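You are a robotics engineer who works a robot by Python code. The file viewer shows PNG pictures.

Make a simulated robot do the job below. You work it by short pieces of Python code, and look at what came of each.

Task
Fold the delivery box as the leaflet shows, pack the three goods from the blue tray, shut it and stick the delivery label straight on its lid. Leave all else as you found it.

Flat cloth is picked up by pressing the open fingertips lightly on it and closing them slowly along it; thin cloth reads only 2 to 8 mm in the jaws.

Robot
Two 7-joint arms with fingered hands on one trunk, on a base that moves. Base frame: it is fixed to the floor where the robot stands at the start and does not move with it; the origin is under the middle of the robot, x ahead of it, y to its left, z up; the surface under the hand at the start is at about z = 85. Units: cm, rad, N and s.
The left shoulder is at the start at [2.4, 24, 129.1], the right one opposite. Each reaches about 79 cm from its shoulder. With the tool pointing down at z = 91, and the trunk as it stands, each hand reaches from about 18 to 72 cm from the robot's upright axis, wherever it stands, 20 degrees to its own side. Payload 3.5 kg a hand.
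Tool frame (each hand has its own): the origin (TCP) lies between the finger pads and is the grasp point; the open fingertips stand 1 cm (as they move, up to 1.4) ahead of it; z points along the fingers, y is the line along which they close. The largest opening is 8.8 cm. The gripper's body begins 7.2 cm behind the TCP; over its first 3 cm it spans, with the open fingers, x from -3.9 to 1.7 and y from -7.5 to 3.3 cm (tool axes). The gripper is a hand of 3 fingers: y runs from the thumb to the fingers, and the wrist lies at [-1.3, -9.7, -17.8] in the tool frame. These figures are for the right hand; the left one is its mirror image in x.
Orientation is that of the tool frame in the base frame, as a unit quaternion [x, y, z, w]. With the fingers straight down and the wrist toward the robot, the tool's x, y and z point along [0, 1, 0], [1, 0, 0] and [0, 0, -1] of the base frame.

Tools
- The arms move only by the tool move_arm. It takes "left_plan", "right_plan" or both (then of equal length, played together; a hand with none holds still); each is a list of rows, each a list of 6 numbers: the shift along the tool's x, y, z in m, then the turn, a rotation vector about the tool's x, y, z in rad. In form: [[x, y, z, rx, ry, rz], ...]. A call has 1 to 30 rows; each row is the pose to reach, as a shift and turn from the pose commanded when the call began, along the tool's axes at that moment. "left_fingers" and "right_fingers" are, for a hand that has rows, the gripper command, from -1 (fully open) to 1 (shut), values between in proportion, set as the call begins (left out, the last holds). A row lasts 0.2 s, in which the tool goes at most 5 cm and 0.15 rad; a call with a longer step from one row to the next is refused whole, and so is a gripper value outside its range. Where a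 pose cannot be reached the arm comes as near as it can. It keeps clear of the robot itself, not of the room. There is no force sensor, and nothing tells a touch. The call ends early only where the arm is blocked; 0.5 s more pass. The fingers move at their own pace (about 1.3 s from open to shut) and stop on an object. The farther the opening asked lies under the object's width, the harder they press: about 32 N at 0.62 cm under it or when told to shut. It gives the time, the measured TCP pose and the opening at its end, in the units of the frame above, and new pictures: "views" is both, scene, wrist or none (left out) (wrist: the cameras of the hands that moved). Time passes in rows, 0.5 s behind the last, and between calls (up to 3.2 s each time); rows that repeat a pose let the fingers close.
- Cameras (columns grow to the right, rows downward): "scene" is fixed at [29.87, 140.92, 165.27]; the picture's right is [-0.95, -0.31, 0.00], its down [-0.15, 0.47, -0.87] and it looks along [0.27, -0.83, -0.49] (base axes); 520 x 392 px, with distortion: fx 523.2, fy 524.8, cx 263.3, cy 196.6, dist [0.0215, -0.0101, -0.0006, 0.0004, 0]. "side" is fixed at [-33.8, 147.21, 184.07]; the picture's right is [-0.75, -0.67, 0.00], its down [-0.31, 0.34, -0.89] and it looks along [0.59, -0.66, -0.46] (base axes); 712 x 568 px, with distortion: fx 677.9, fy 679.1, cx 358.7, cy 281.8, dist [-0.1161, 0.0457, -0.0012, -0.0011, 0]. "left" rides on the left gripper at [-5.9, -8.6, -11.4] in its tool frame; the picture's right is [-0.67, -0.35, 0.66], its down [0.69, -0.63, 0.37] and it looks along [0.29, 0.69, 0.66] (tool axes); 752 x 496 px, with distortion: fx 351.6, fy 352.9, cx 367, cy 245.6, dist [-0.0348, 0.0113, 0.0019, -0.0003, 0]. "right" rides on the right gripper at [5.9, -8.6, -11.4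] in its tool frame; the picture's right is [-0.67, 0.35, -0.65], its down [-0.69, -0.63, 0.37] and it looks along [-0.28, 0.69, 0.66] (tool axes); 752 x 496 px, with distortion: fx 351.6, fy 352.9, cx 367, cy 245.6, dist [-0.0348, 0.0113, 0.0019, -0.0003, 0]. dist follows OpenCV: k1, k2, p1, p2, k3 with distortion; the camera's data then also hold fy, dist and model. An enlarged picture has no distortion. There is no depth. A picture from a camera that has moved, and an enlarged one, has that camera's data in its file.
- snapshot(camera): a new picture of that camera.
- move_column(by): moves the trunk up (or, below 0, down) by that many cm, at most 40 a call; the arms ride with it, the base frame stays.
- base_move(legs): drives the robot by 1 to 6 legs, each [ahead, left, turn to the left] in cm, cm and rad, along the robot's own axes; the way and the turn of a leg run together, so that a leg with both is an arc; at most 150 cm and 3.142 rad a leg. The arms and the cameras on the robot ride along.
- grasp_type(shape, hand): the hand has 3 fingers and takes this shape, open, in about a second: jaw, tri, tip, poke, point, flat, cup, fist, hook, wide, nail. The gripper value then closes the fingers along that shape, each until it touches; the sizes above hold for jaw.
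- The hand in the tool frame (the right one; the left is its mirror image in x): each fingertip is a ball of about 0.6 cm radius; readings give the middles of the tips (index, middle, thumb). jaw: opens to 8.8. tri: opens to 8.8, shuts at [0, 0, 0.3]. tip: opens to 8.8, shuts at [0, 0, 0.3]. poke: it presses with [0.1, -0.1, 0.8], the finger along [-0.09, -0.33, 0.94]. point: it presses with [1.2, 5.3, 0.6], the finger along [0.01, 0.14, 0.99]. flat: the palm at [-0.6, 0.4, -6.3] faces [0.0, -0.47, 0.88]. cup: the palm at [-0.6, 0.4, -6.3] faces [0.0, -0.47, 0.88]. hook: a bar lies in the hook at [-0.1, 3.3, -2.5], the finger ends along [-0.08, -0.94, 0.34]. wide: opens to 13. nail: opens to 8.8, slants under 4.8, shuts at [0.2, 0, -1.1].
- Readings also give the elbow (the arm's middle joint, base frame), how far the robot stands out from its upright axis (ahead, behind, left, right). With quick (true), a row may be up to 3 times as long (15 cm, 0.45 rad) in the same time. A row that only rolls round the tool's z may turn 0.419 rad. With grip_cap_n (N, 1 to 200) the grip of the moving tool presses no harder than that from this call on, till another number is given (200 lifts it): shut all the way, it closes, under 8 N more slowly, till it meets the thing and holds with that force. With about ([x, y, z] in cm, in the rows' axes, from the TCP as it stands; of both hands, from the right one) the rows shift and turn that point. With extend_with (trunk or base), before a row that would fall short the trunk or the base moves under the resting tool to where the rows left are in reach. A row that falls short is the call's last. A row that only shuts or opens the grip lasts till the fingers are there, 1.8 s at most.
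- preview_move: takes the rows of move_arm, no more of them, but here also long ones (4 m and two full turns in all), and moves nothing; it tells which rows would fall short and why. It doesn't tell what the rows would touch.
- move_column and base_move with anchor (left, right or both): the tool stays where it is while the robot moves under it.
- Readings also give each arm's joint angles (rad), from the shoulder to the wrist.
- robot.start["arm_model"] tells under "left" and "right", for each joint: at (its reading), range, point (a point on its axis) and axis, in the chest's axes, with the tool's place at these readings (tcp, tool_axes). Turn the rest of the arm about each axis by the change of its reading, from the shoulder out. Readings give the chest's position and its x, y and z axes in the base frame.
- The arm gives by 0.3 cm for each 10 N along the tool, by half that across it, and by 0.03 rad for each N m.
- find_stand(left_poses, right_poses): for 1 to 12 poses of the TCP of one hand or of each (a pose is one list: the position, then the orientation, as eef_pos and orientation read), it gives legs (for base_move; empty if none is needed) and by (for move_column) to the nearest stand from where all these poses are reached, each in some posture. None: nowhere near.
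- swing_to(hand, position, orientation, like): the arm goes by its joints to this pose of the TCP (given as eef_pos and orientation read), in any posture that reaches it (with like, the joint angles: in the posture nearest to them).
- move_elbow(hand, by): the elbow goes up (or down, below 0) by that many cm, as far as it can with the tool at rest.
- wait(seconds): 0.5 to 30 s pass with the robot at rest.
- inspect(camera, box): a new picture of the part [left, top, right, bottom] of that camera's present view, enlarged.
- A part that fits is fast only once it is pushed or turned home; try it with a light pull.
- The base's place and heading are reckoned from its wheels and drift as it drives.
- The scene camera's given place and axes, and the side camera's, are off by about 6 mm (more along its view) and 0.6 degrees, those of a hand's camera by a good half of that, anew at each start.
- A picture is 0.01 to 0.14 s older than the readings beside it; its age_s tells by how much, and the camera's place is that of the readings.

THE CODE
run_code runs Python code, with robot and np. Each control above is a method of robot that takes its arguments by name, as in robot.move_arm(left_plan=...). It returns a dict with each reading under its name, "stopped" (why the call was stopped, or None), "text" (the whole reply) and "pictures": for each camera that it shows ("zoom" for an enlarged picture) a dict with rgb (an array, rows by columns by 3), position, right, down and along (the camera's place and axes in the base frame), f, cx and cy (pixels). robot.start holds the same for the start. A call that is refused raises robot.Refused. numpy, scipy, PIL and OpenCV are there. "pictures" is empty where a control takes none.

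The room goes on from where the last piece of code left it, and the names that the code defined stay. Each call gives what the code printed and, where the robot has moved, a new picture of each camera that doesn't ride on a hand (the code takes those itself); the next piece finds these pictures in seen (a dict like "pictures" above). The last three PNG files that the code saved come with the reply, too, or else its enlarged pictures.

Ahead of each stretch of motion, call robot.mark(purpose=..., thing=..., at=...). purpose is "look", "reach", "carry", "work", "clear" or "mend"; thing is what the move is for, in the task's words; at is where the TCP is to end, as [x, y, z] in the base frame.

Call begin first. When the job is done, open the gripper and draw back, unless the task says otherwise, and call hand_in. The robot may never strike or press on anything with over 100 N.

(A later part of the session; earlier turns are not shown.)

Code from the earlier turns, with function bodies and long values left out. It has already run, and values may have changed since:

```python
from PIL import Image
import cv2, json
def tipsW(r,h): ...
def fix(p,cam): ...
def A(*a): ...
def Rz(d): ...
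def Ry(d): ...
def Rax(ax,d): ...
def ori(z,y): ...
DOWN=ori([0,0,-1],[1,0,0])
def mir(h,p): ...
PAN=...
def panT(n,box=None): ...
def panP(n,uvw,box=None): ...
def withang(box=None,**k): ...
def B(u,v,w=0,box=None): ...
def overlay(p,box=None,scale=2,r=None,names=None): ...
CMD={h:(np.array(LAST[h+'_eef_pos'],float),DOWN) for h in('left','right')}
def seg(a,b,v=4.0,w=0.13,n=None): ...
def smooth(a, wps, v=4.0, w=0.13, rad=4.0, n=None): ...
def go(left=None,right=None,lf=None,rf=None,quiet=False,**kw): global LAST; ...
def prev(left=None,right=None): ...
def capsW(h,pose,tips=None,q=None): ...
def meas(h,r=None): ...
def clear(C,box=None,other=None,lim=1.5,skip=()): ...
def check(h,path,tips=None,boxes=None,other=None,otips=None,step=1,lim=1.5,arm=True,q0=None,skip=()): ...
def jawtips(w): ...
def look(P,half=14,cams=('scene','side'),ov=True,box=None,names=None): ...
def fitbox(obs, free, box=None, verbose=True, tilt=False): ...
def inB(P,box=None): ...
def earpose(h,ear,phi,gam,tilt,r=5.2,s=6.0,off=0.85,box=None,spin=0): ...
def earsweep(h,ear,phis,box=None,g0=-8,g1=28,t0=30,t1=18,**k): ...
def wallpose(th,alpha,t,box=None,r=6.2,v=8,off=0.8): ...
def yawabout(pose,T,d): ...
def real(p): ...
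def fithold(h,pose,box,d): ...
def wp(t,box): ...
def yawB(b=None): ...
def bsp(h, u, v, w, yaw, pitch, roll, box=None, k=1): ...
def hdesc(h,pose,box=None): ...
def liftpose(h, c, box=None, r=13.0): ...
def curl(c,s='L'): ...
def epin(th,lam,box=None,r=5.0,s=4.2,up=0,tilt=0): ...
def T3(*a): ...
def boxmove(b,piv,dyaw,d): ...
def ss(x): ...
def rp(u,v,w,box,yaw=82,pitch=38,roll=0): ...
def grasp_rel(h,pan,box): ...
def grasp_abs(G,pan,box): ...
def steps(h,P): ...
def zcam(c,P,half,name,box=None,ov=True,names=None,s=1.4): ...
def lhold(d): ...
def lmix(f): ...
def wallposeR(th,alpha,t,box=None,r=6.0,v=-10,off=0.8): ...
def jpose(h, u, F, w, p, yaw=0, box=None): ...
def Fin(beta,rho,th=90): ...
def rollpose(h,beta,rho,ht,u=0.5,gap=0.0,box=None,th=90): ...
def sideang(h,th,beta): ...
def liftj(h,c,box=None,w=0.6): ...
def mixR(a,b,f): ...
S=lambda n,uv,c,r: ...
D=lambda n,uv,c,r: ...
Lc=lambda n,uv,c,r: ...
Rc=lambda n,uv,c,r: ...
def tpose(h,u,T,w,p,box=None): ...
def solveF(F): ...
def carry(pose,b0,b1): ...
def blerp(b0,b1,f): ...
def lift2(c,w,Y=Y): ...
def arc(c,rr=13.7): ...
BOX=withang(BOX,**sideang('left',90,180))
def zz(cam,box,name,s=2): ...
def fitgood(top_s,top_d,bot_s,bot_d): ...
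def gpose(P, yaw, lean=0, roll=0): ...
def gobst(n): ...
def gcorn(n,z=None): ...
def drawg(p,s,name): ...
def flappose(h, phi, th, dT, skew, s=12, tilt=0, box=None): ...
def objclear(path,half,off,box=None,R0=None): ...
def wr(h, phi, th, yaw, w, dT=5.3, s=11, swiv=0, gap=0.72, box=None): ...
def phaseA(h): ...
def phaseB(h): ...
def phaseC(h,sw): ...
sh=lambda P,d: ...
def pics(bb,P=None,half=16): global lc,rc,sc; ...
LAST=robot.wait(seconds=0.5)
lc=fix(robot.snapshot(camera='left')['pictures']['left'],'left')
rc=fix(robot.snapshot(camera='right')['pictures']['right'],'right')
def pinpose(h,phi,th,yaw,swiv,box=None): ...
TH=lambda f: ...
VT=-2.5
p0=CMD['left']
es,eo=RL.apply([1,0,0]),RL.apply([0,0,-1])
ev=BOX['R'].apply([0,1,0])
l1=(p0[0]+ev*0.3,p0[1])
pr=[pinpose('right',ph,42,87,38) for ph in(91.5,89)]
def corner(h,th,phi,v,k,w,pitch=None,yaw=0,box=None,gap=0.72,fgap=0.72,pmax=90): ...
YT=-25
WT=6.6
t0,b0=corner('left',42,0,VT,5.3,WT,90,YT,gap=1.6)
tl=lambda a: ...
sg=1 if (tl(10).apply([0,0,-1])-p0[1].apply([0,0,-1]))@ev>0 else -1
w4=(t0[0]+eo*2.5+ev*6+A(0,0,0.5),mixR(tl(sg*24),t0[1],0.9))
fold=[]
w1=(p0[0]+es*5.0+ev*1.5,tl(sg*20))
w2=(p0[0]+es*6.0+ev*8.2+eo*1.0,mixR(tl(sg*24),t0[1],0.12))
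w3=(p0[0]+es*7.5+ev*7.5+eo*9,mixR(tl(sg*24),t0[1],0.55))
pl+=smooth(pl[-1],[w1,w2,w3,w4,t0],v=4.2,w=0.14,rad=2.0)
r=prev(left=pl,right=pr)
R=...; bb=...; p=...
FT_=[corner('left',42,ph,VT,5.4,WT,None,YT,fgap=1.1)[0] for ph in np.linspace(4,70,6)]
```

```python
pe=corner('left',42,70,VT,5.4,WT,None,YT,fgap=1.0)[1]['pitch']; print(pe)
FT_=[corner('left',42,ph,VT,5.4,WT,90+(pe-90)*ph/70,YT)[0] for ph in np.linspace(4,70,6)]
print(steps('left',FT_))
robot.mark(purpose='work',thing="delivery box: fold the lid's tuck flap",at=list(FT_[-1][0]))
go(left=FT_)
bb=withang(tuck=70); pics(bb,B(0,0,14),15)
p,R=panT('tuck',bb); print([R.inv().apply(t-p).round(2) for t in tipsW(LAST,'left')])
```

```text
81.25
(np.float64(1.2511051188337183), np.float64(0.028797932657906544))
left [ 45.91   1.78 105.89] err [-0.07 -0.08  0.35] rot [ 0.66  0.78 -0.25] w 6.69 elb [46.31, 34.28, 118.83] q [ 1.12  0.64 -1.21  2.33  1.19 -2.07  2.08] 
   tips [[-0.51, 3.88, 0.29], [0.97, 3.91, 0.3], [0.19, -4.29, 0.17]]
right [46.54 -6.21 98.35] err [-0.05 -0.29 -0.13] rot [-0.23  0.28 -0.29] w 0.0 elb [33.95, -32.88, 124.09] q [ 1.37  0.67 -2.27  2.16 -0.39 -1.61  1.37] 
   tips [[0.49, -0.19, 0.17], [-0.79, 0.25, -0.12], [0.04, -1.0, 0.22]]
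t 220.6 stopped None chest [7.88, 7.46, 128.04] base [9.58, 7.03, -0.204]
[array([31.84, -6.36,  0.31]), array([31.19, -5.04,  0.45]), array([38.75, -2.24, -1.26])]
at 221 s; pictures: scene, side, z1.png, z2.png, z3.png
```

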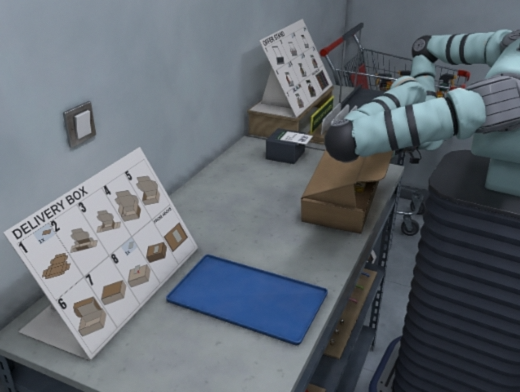

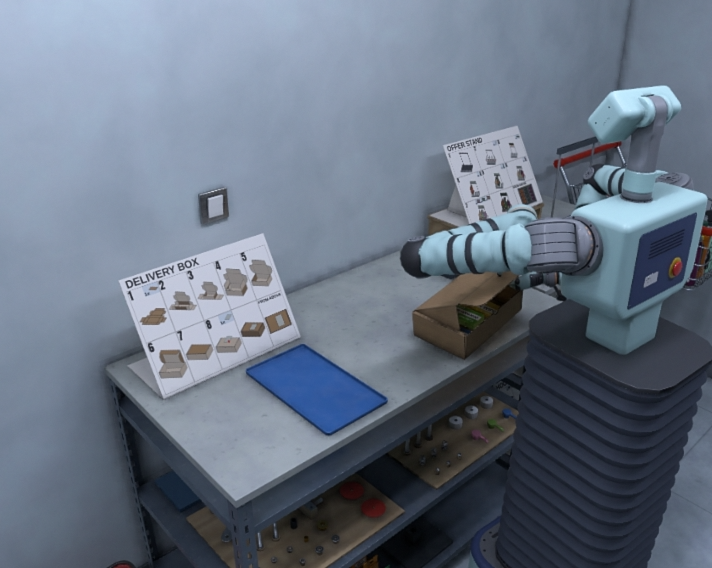

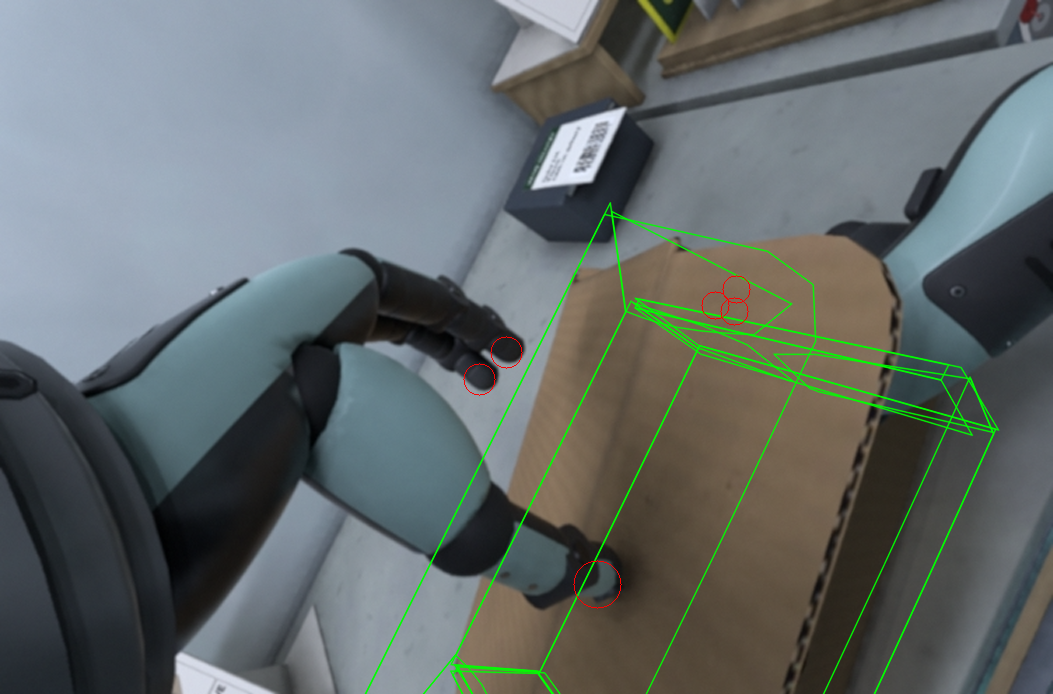

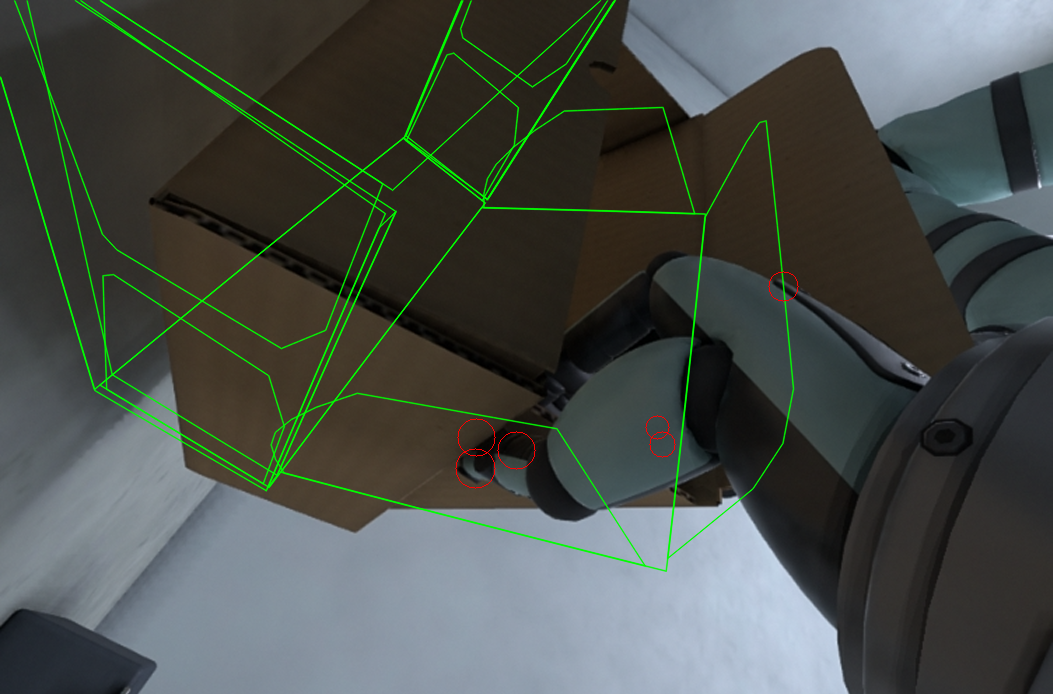

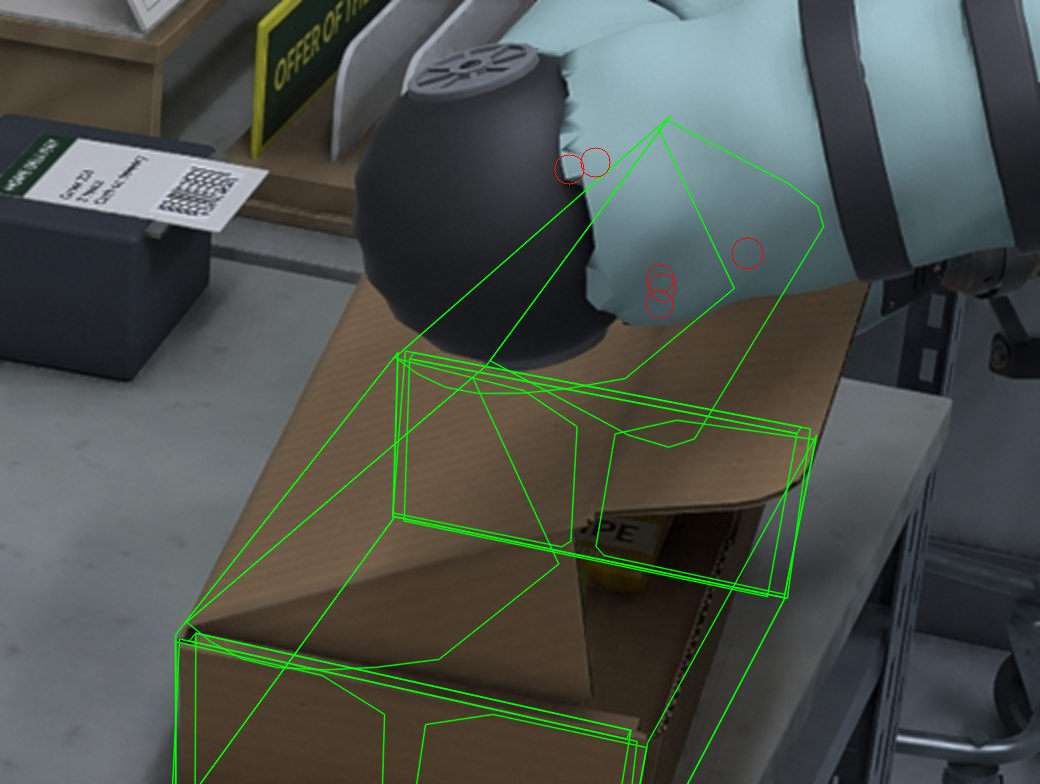

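```python
o=look(B(0,0,9),16,cams=('scene','side'),ov=False); sc,sd=o['scene'],o['side']
Image.fromarray(np.vstack([cv2.resize(p['rgb'],None,fx=1.4,fy=1.4,interpolation=cv2.INTER_CUBIC) for p in(lc,rc)])).save('z3.png')
```

```text
at 221 s; pictures: z1.png, z2.png, z3.png
```

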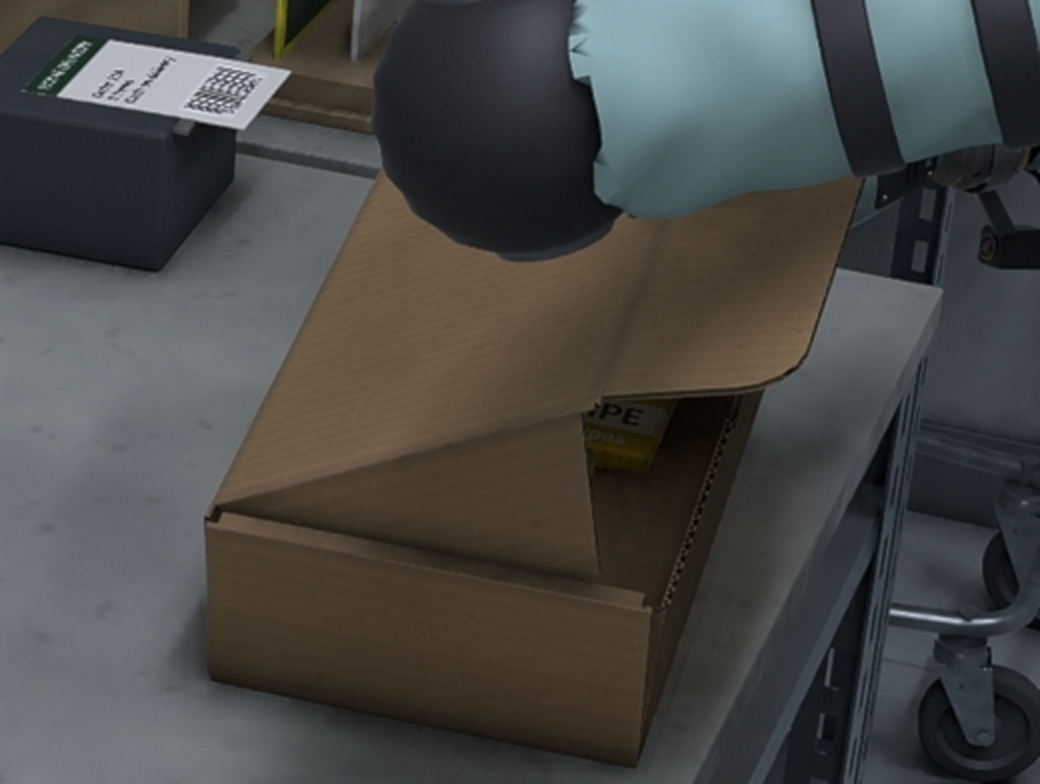

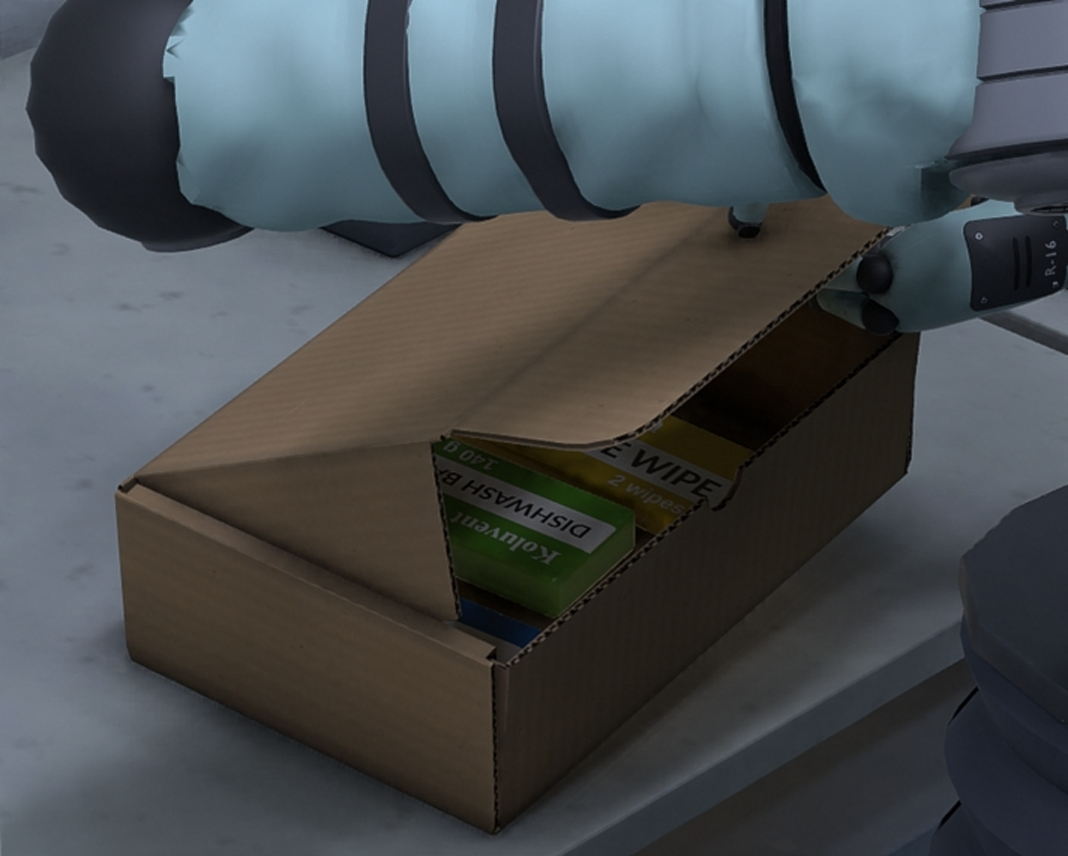

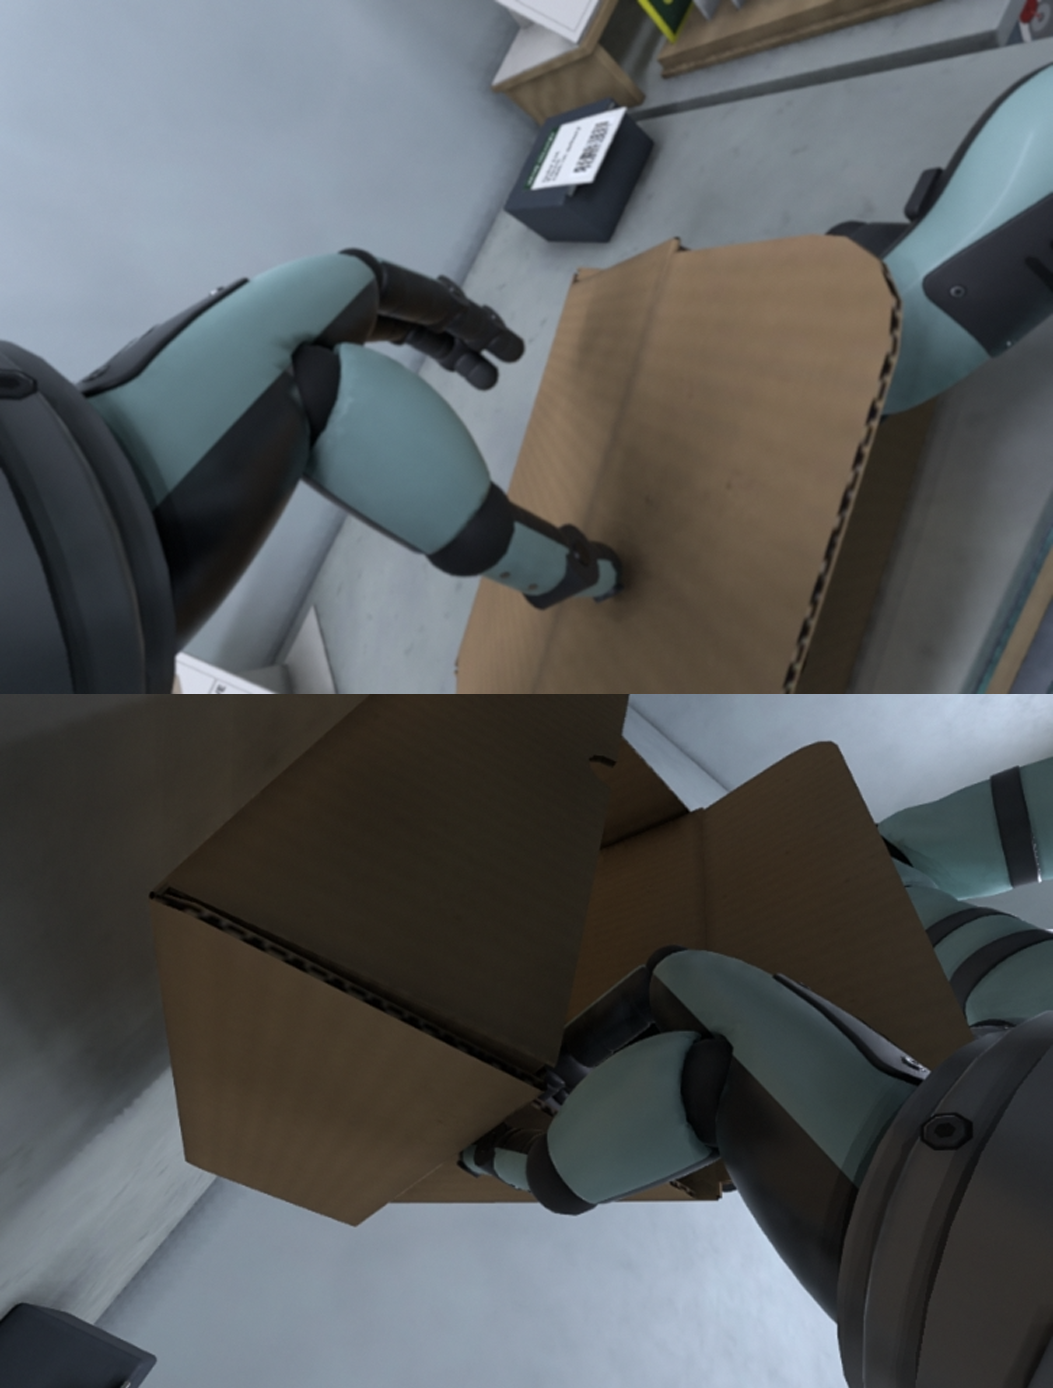

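```python
obs=[S('outL',(8.65,21.45),206,520),S('floor',(8.55,13.5),210,678),S('floor',(-8.55,13.5),637,765),S('outL',(-8.65,21.45),650,607),S('lid',(33.2,12.45),601,402),S('flL',(30,19.4),598,572),S('flL',(32.5,12.45),582,413),
 D('outL',(8.65,21.45),117,492),D('floor',(8.55,13.5),130,657),D('floor',(-8.55,13.5),496,832),D('outL',(-8.65,21.45),492,660),D('floor',(-8.55,-13.5),906,472),D('lid',(33.2,12.45),446,435),D('flL',(30,19.4),458,620),D('tuck',(40.6,10),650,425),
 Rc('floor',(-8.55,-13.5),150,895-694),Rc('floor',(8.55,-13.5),186,1160-694),Rc('outR',(8.65,-21.45),355,1225-694),Rc('lid',(33.2,12.45),703,808-694),Rc('tuck',(40.6,10),838,750-694),
 Lc('lid',(33.2,-12.45),678,238),Lc('tuck',(40.6,-10),897,300)]
bt=fitbox(obs,['x','y','z','yaw','pitch','roll','lid','tuck'],withang(lid=60,tuck=20))
for n,h in(('flR','right'),('tuck','left')):
    p,R=panT(n,bt); print(h,[R.inv().apply(t-p).round(2) for t in tipsW(LAST,h)])
print([B(u,v,0,bt).round(2) for u,v in((8.55,13.5),(-8.55,13.5),(-8.55,-13.5),(8.55,-13.5))])
print(clear(capsW('right',meas('right')),bt,skip=('flR',)))
Image.fromarray(overlay(sd,bt,1.5,LAST,None)).save('z1.png'); Image.fromarray(overlay(rc,bt,1.4,LAST,None)).save('z2.png')
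```

```text
p [50.51  4.29 87.35] ypr [-2.04 -0.07 -9.  ] {'front': np.float64(86.9), 'back': 87.5, 'beL': 92, 'lid': np.float64(64.0), 'beR': np.float64(93.8), 'tuck': np.float64(9.9), 'feL': np.float64(90.6), 'feR': np.float64(94.8), 'outL': 90, 'topL': 90.0, 'inL': 90.0, 'outR': 90, 'topR': 90.0, 'inR': 90.0, 'flL': 87, 'flR': 89} 
res [ 0.17  0.02  0.13 -0.06  0.04 -0.11  0.19 -0.1  -0.1   0.07 -0.05  0.1  -0.04 -0.17  0.03 -0.1   0.05 -0.05 -0.   -0.08  0.11 -0.01 -0.17 -0.14 -0.11  0.05
 -0.21 -0.06  0.06 -0.29 -0.34  0.07 -0.14  0.09 -0.1   0.06 -0.12 -0.04  0.26 -0.21 -0.13  0.25 -0.08  0.66]
right [array([ 27.78, -17.74,   0.23]), array([ 28.4 , -16.51,   0.37]), array([ 27.83, -17.5 ,  -0.66])]
left [array([29.55, -7.87, -3.1 ]), array([28.94, -6.62, -3.61]), array([35.92, -3.21, -0.87])]
[array([59.54, 17.31, 85.25]), array([42.45, 17.92, 85.22]), array([41.49, -8.73, 89.45]), array([58.58, -9.34, 89.47])]
front:0.7(thumb1) feR:0.5(index3) outR:0.3(thumb2) topR:0.2(index3) inR:0.2(index3)
at 221 s; pictures: z1.png, z2.png
```

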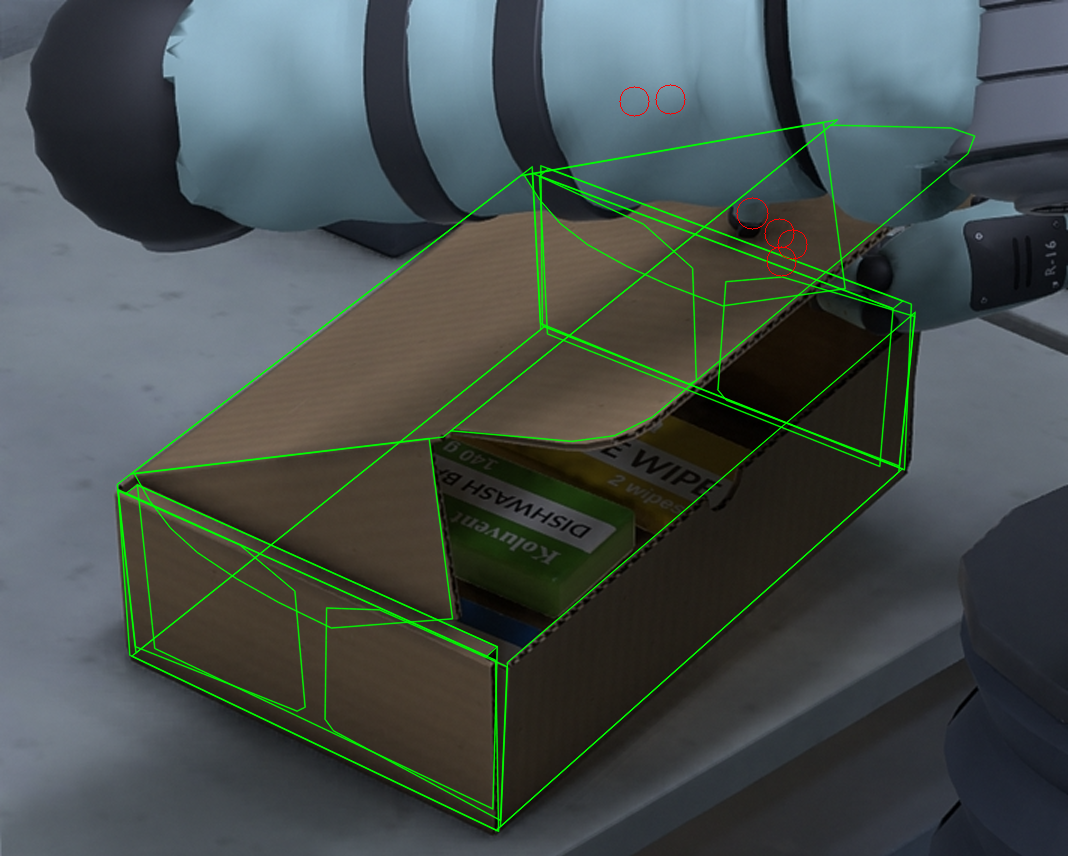

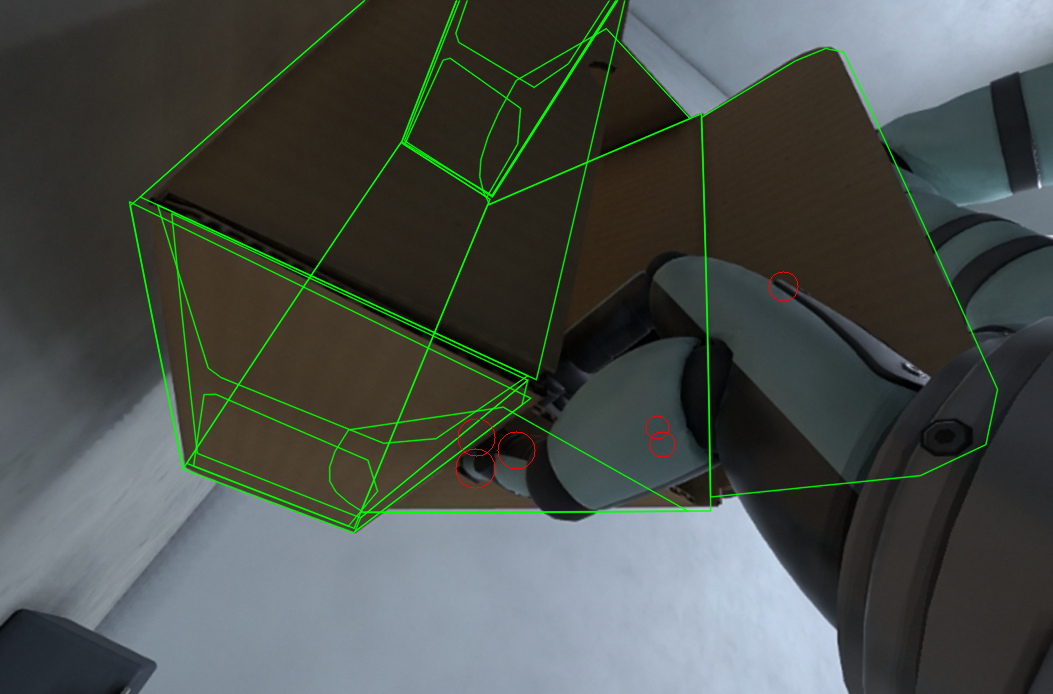

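```python
bf=dict(bt); bf['R']=Rz(-2.04); mid=(B(8.55,13.5,0,bt)+B(-8.55,13.5,0,bt))/2; bf['p']=np.r_[(mid-bf['R'].apply([0,13.5,0]))[:2],85.05]; bf=withang(bf,lid=57,tuck=3)
print(bf['p'])
p,R=panT('flR',bt); uvw=R.inv().apply(tipsW(LAST,'right')[2]-p); d=panP('flR',uvw,bf)-tipsW(LAST,'right')[2]; print(d)
r0=CMD['right']; pr=seg(r0,(r0[0]+d,Rz(2)*r0[1]),n=5)
p0=CMD['left']; tgt=corner('left',57,0,-4.5,5.6,WT,88,YT,box=bf,gap=2.2)[0]; print(tgt[0],p0[0])
pl=[(p0[0]+A(0,0,0.5),p0[1]),(p0[0]+A(0,0,1.0),p0[1])]; pl+=seg(pl[-1],tgt,n=3)
r=prev(left=pl,right=pr)
print(clear(capsW('right',pr[-1]),bf,skip=('flR',)))
```

```text
[50.51  4.12 85.05]
[ 0.17 -1.73 -2.74]
[ 45.86  -1.87 108.11] [ 45.98   1.86 105.54]
every row is in reach
left fingertips at the last pose, as now bent (base frame): [[49.1, -4.1, 107.9], [49.7, -2.9, 107.9], [42.1, 0.2, 107.8]]
right fingertips at the last pose, as now bent (base frame): [[46.9, -8.0, 95.1], [46.9, -7.5, 96.4], [46.9, -8.8, 95.4]]
at 221 s; pictures: scene, side
```

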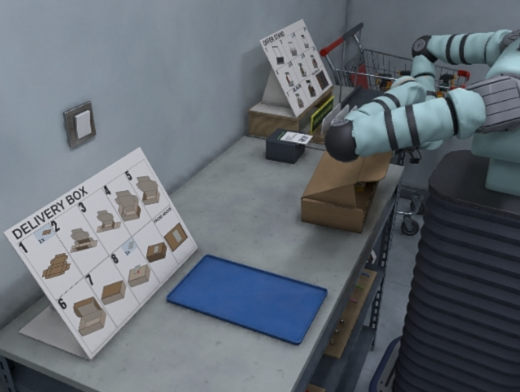

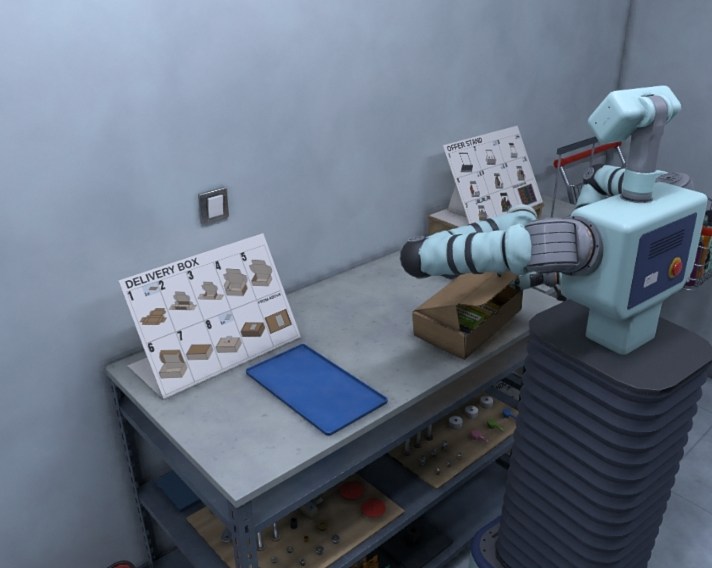

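```python
pr=seg(r0,(r0[0]+d,Rz(2)*r0[1]),n=5)
pl=[(p0[0]+A(0,-0.4*k,0.1*k),p0[1]) for k in(1,2,3,4)]; pl+=seg(pl[-1],tgt,n=3)
robot.mark(purpose='mend',thing='delivery box: set it flat on the table again',at=list(pr[-1][0]))
go(left=pl,right=pr)
o=look(B(0,0,9),16,cams=('scene','side'),ov=True,box=bf); sc,sd=o['scene'],o['side']
lc=fix(robot.snapshot(camera='left')['pictures']['left'],'left'); rc=fix(robot.snapshot(camera='right')['pictures']['right'],'right')
Image.fromarray(np.vstack([overlay(p,bf,1.4,LAST,None) for p in(lc,rc)])).save('z3.png')
```

```text
left [ 45.9   -1.95 108.17] err [ 0.04 -0.08  0.06] rot [ 0.15 -0.1  -0.13] w 6.71 elb [47.54, 30.14, 121.39] q [ 1.24  0.52 -1.16  2.19  1.42 -2.14  2.19] 
   tips [[-0.51, 3.88, 0.29], [0.97, 3.91, 0.3], [-0.18, -4.05, 0.27]]
right [46.69 -7.83 95.76] err [-0.06 -0.18  0.02] rot [ 0.07 -0.04 -0.13] w 0.0 elb [31.89, -35.13, 122.18] q [ 1.27  0.73 -2.25  2.07 -0.58 -1.48  1.37] 
   tips [[0.49, -0.19, 0.17], [-0.72, 0.17, -0.11], [0.04, -1.0, 0.22]]
t 222.5 stopped None chest [7.96, 7.5, 127.99] base [9.58, 7.03, -0.204]
at 222 s; pictures: scene, side, z1.png, z2.png, z3.png
```

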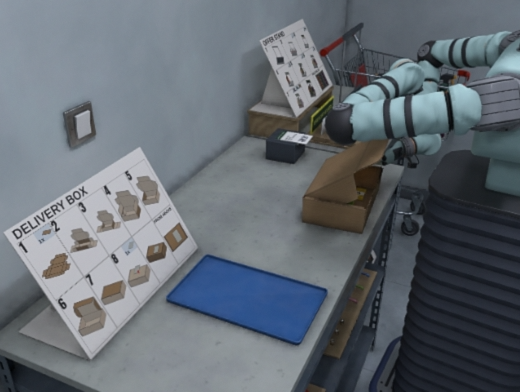

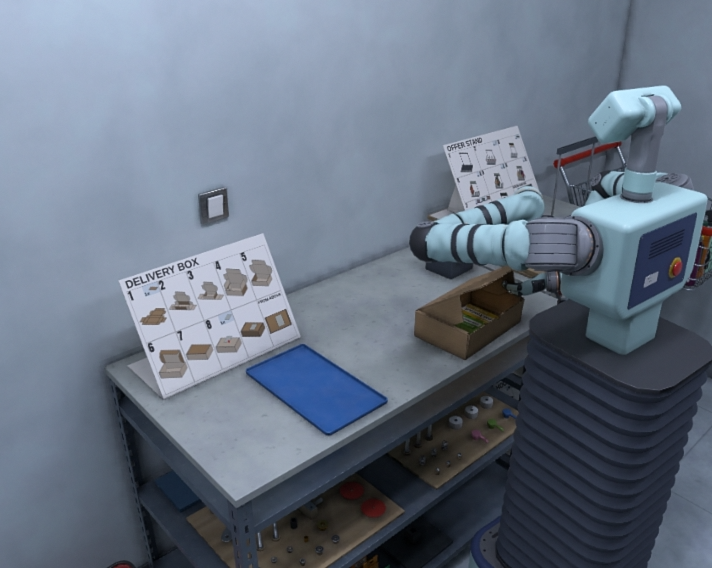

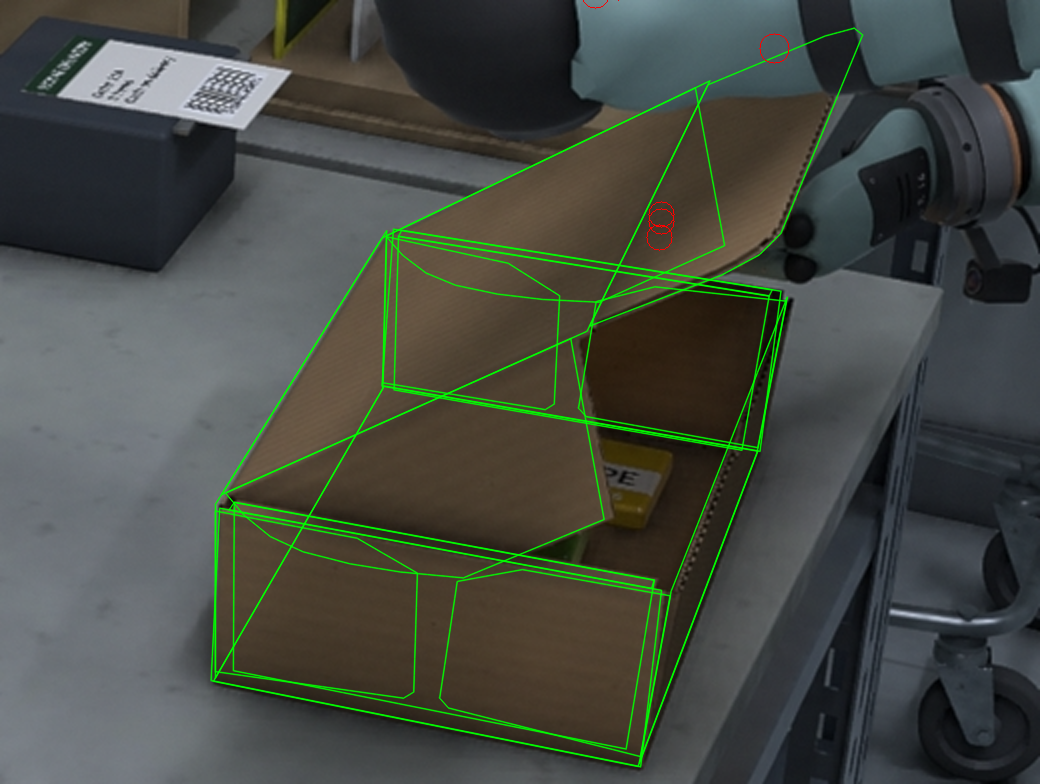

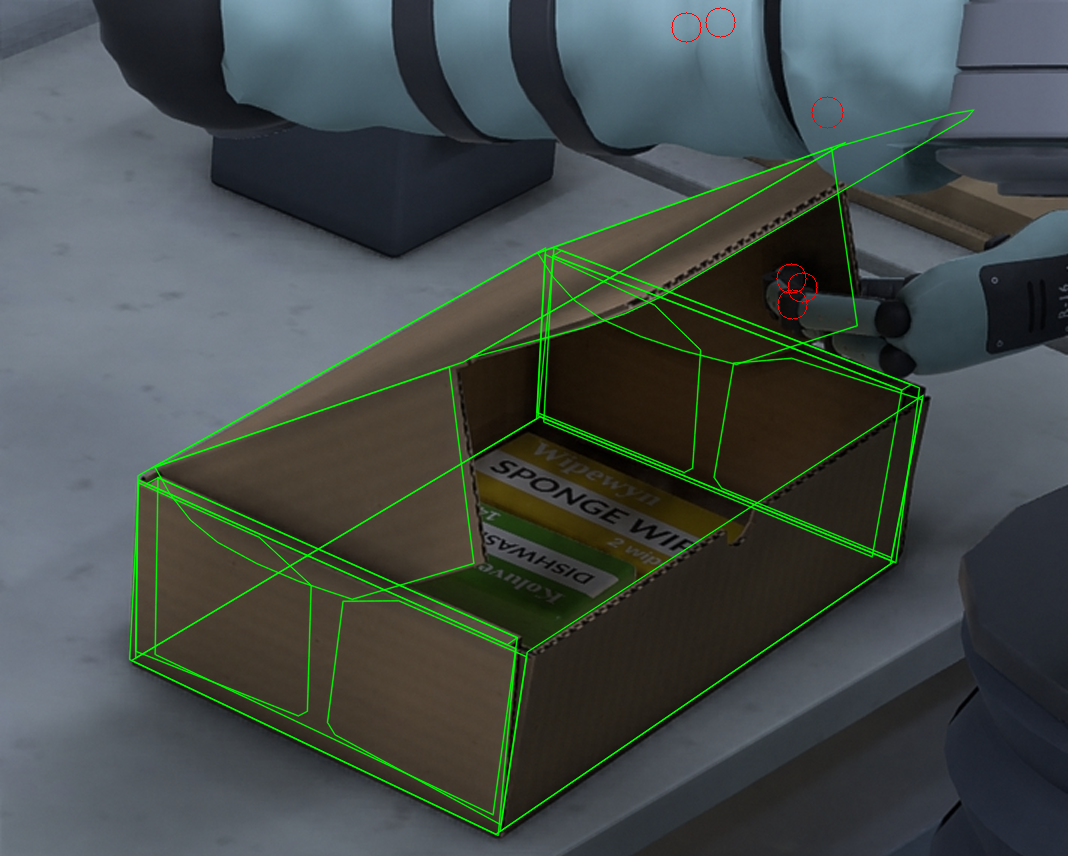

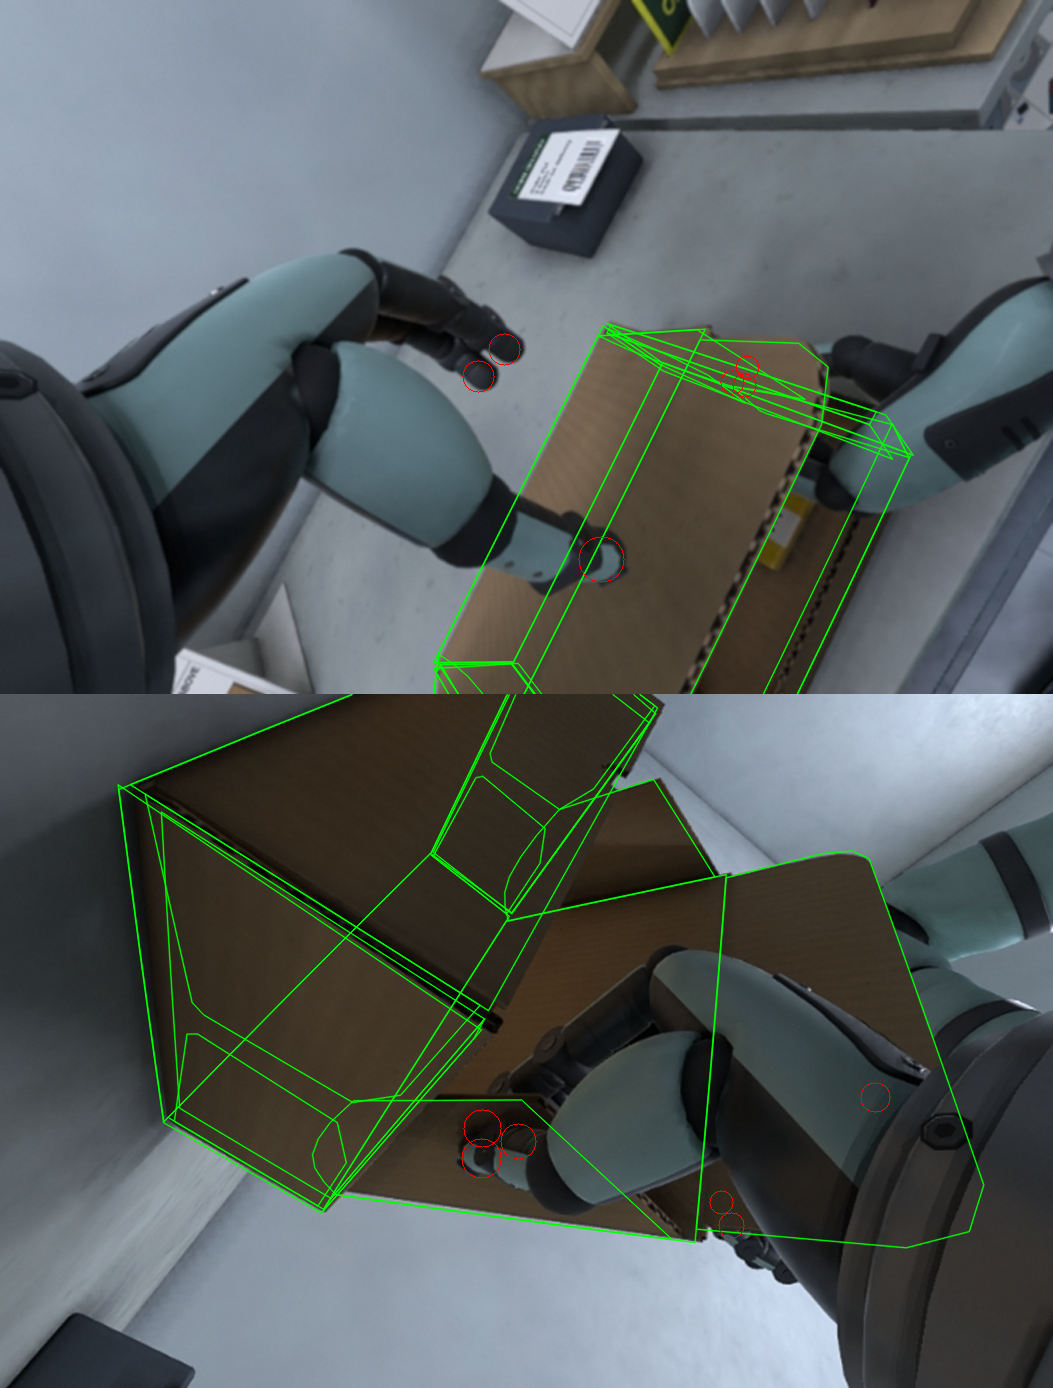

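```python
obs=[S('flL',(30,19.4),612,516),S('floor',(-8.55,13.5),641,767),S('floor',(8.55,13.5),213,681),S('front',(-16.4,-13.25),792,299),S('tuck',(33.2,12),597,325),
 D('flL',(30,19.4),484,561),D('front',(-16.4,-13.25),928,399),D('floor',(-8.55,-13.5),901,557),D('floor',(-8.55,13.5),501,833),D('front',(-16.4,13.25),534,655),D('outL',(8.65,21.45),139,481),D('lid',(33.2,12.45),466,364),D('tuck',(40.6,10),655,295)]
b=fitbox(obs,['x','y','yaw','lid','tuck','front'],bf); BOX.update(b)
for n in('flL','flR'): PAN[n][3][-1][0]=32.7
TO=jawtips(8.8); TO[2]=A(0,-5,0.1)
def rth(u,v,h,yaw,pitch=2,box=None):
    # right hand, jaw wide open, thumb tip at (u,v,h); yaw 0: pointing to the back, 90: pointing inboard
    b=box or BOX; R=b['R']*Rz(yaw)*Ry(pitch)*ori([1,0,0],[0,1,0]); return B(u,v,h,b)-R.apply(TO[2]),R
r0=CMD['right']; print(inB(r0[0]+r0[1].apply(TO[2])),np.degrees((rth(0,0,0,0,10)[1].inv()*r0[1]).as_rotvec()))
YS=88
wps=[rth(-4.6,-16.6,11.2,10,9),rth(-5.6,-16.2,12.5,35,7),rth(-6.0,-15.5,15.2,65,4),rth(-5.8,-14.3,16.0,YS,2)]
pr=[r0]+smooth(r0,wps,v=3,w=0.14,rad=1.0); ins=[rth(-5.5,-12.6,16.0,YS),rth(-5.2,-10.9,16.1,YS)]
print(len(pr),steps('right',pr+ins))
tl0=corner('left',56,0,-6.5,5.8,8.0,90,-15,gap=1.5)[0]
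check('right',pr+ins,TO,other=[tl0],otips=jawtips(8))
r=prev(right=pr+ins,left=[tl0])
```

```text
p [50.36  4.1  85.05] ypr [-1.98  0.    0.  ] {'front': np.float64(86.0), 'back': 87.5, 'beL': 92, 'lid': np.float64(56.9), 'beR': np.float64(93.8), 'tuck': np.float64(1.8), 'feL': np.float64(90.6), 'feR': np.float64(94.8), 'outL': 90, 'topL': 90.0, 'inL': 90.0, 'outR': 90, 'topR': 90.0, 'inR': 90.0, 'flL': 87, 'flR': 89} 
res [-0.14  0.09  0.04 -0.03  0.17  0.01  0.04 -0.07 -0.14  0.   -0.22  0.08  0.03 -0.08 -0.17  0.21 -0.04  0.08 -0.   -0.03  0.12 -0.    0.02 -0.08  0.3  -0.13]
[ -3.32 -16.86  10.41] [1.92 2.45 3.37]
13 (np.float64(1.7291616465790598), np.float64(0.1357807645290105))
0 [46.8 -7.6 95.7] 
1 [45.4 -7.5 96. ] 
2 [44.2 -7.4 96.4] 
3 [43.2 -7.5 96.8] 
4 [42.3 -7.6 97.2] 
5 [41.4 -7.8 97.6] 
6 [40.9 -8.1 98.3] 
7 [40.4 -8.4 98.9] 
8 [39.9 -8.7 99.6] 
9 [ 39.4  -9.  100.2] 
10 [ 39.2  -9.3 100.5] 
11 [ 39.2  -9.5 100.8] 
12 [ 39.1  -9.7 101.1] flR:1.4(thumb2)
13 [ 39.4  -8.1 101.1] lid:1.1(thumb2) tuck:1.2(thumb2) flR:0.1(thumb2)
14 [ 39.8  -6.4 101.2] lid:0.8(thumb2) tuck:0.9(thumb2) flR:0.2(thumb2)
q [ 1.56  0.59 -2.48  1.42 -2.07 -1.87  2.6 ]
every row is in reach
left fingertips at the last pose, as now bent (base frame): [[49.8, -5.1, 107.5], [50.2, -3.8, 107.5], [42.4, -2.4, 107.5]]
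right fingertips at the last pose, as now bent (base frame): [[40.1, -6.3, 100.5], [39.8, -6.5, 101.9], [40.9, -6.3, 100.9]]
at 222 s; pictures: scene, side
```

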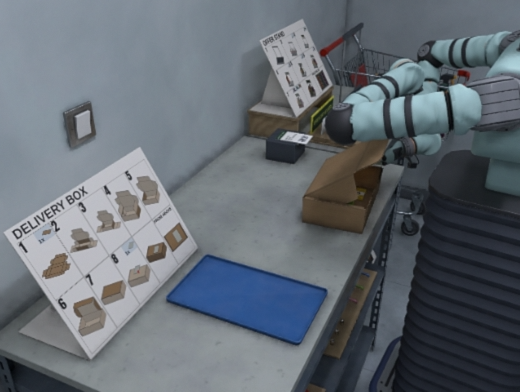

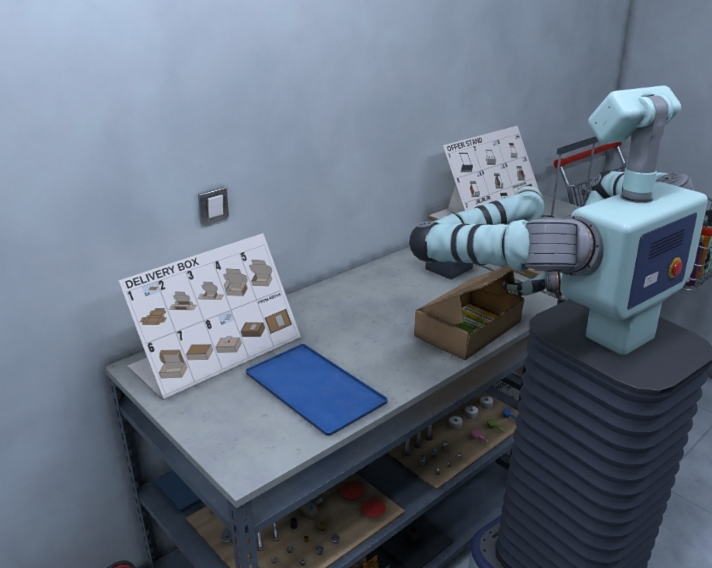

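```python
YT=-15; WT=8.0; VT=-6.5
pl=seg(CMD['left'],tl0,n=4)
robot.mark(purpose='reach',thing="delivery box: support the lid under the tuck's crease",at=list(ins[-1][0]))
go(left=pl,right=pr,lf=1-2*WT/8.8,rf=-1,grip_cap_n=200)
print([inB(t).round(2) for t in tipsW(LAST,'right')])
o=look(B(-3,-4,12),12,cams=('scene','side'),ov=True); sc,sd=o['scene'],o['side']
lc=fix(robot.snapshot(camera='left')['pictures']['left'],'left'); rc=fix(robot.snapshot(camera='right')['pictures']['right'],'right')
Image.fromarray(np.vstack([overlay(p,None,1.4,LAST,None) for p in(lc,rc)])).save('z3.png')
```

```text
left [ 46.08  -3.5  107.8 ] err [-0.18 -0.04 -0.03] rot [ 0.48 -0.07 -0.42] w 8.02 elb [47.47, 27.27, 122.7] q [ 1.31  0.45 -1.21  2.09  1.52 -2.24  2.44] 
   tips [[-0.43, 4.63, 0.37], [0.9, 4.51, 0.31], [-0.11, -4.57, 0.35]]
right [ 39.18  -9.7  101.06] err [0.11 0.05 0.01] rot [-0.4   0.18  0.08] w 8.16 elb [33.77, -34.43, 127.47] q [ 1.45  0.76 -2.29  1.43 -2.3  -1.84  2.72] 
   tips [[0.49, 4.55, 0.33], [-0.83, 4.98, 0.29], [0.02, -5.12, 0.07]]
t 226.3 stopped None chest [7.94, 7.19, 128.03] base [9.58, 7.03, -0.204]
[array([-15.23, -13.71,  15.52]), array([-15.66, -13.68,  16.84]), array([ -5.58, -14.28,  15.97])]
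at 230 s; pictures: scene, side, z1.png, z2.png, z3.png
```

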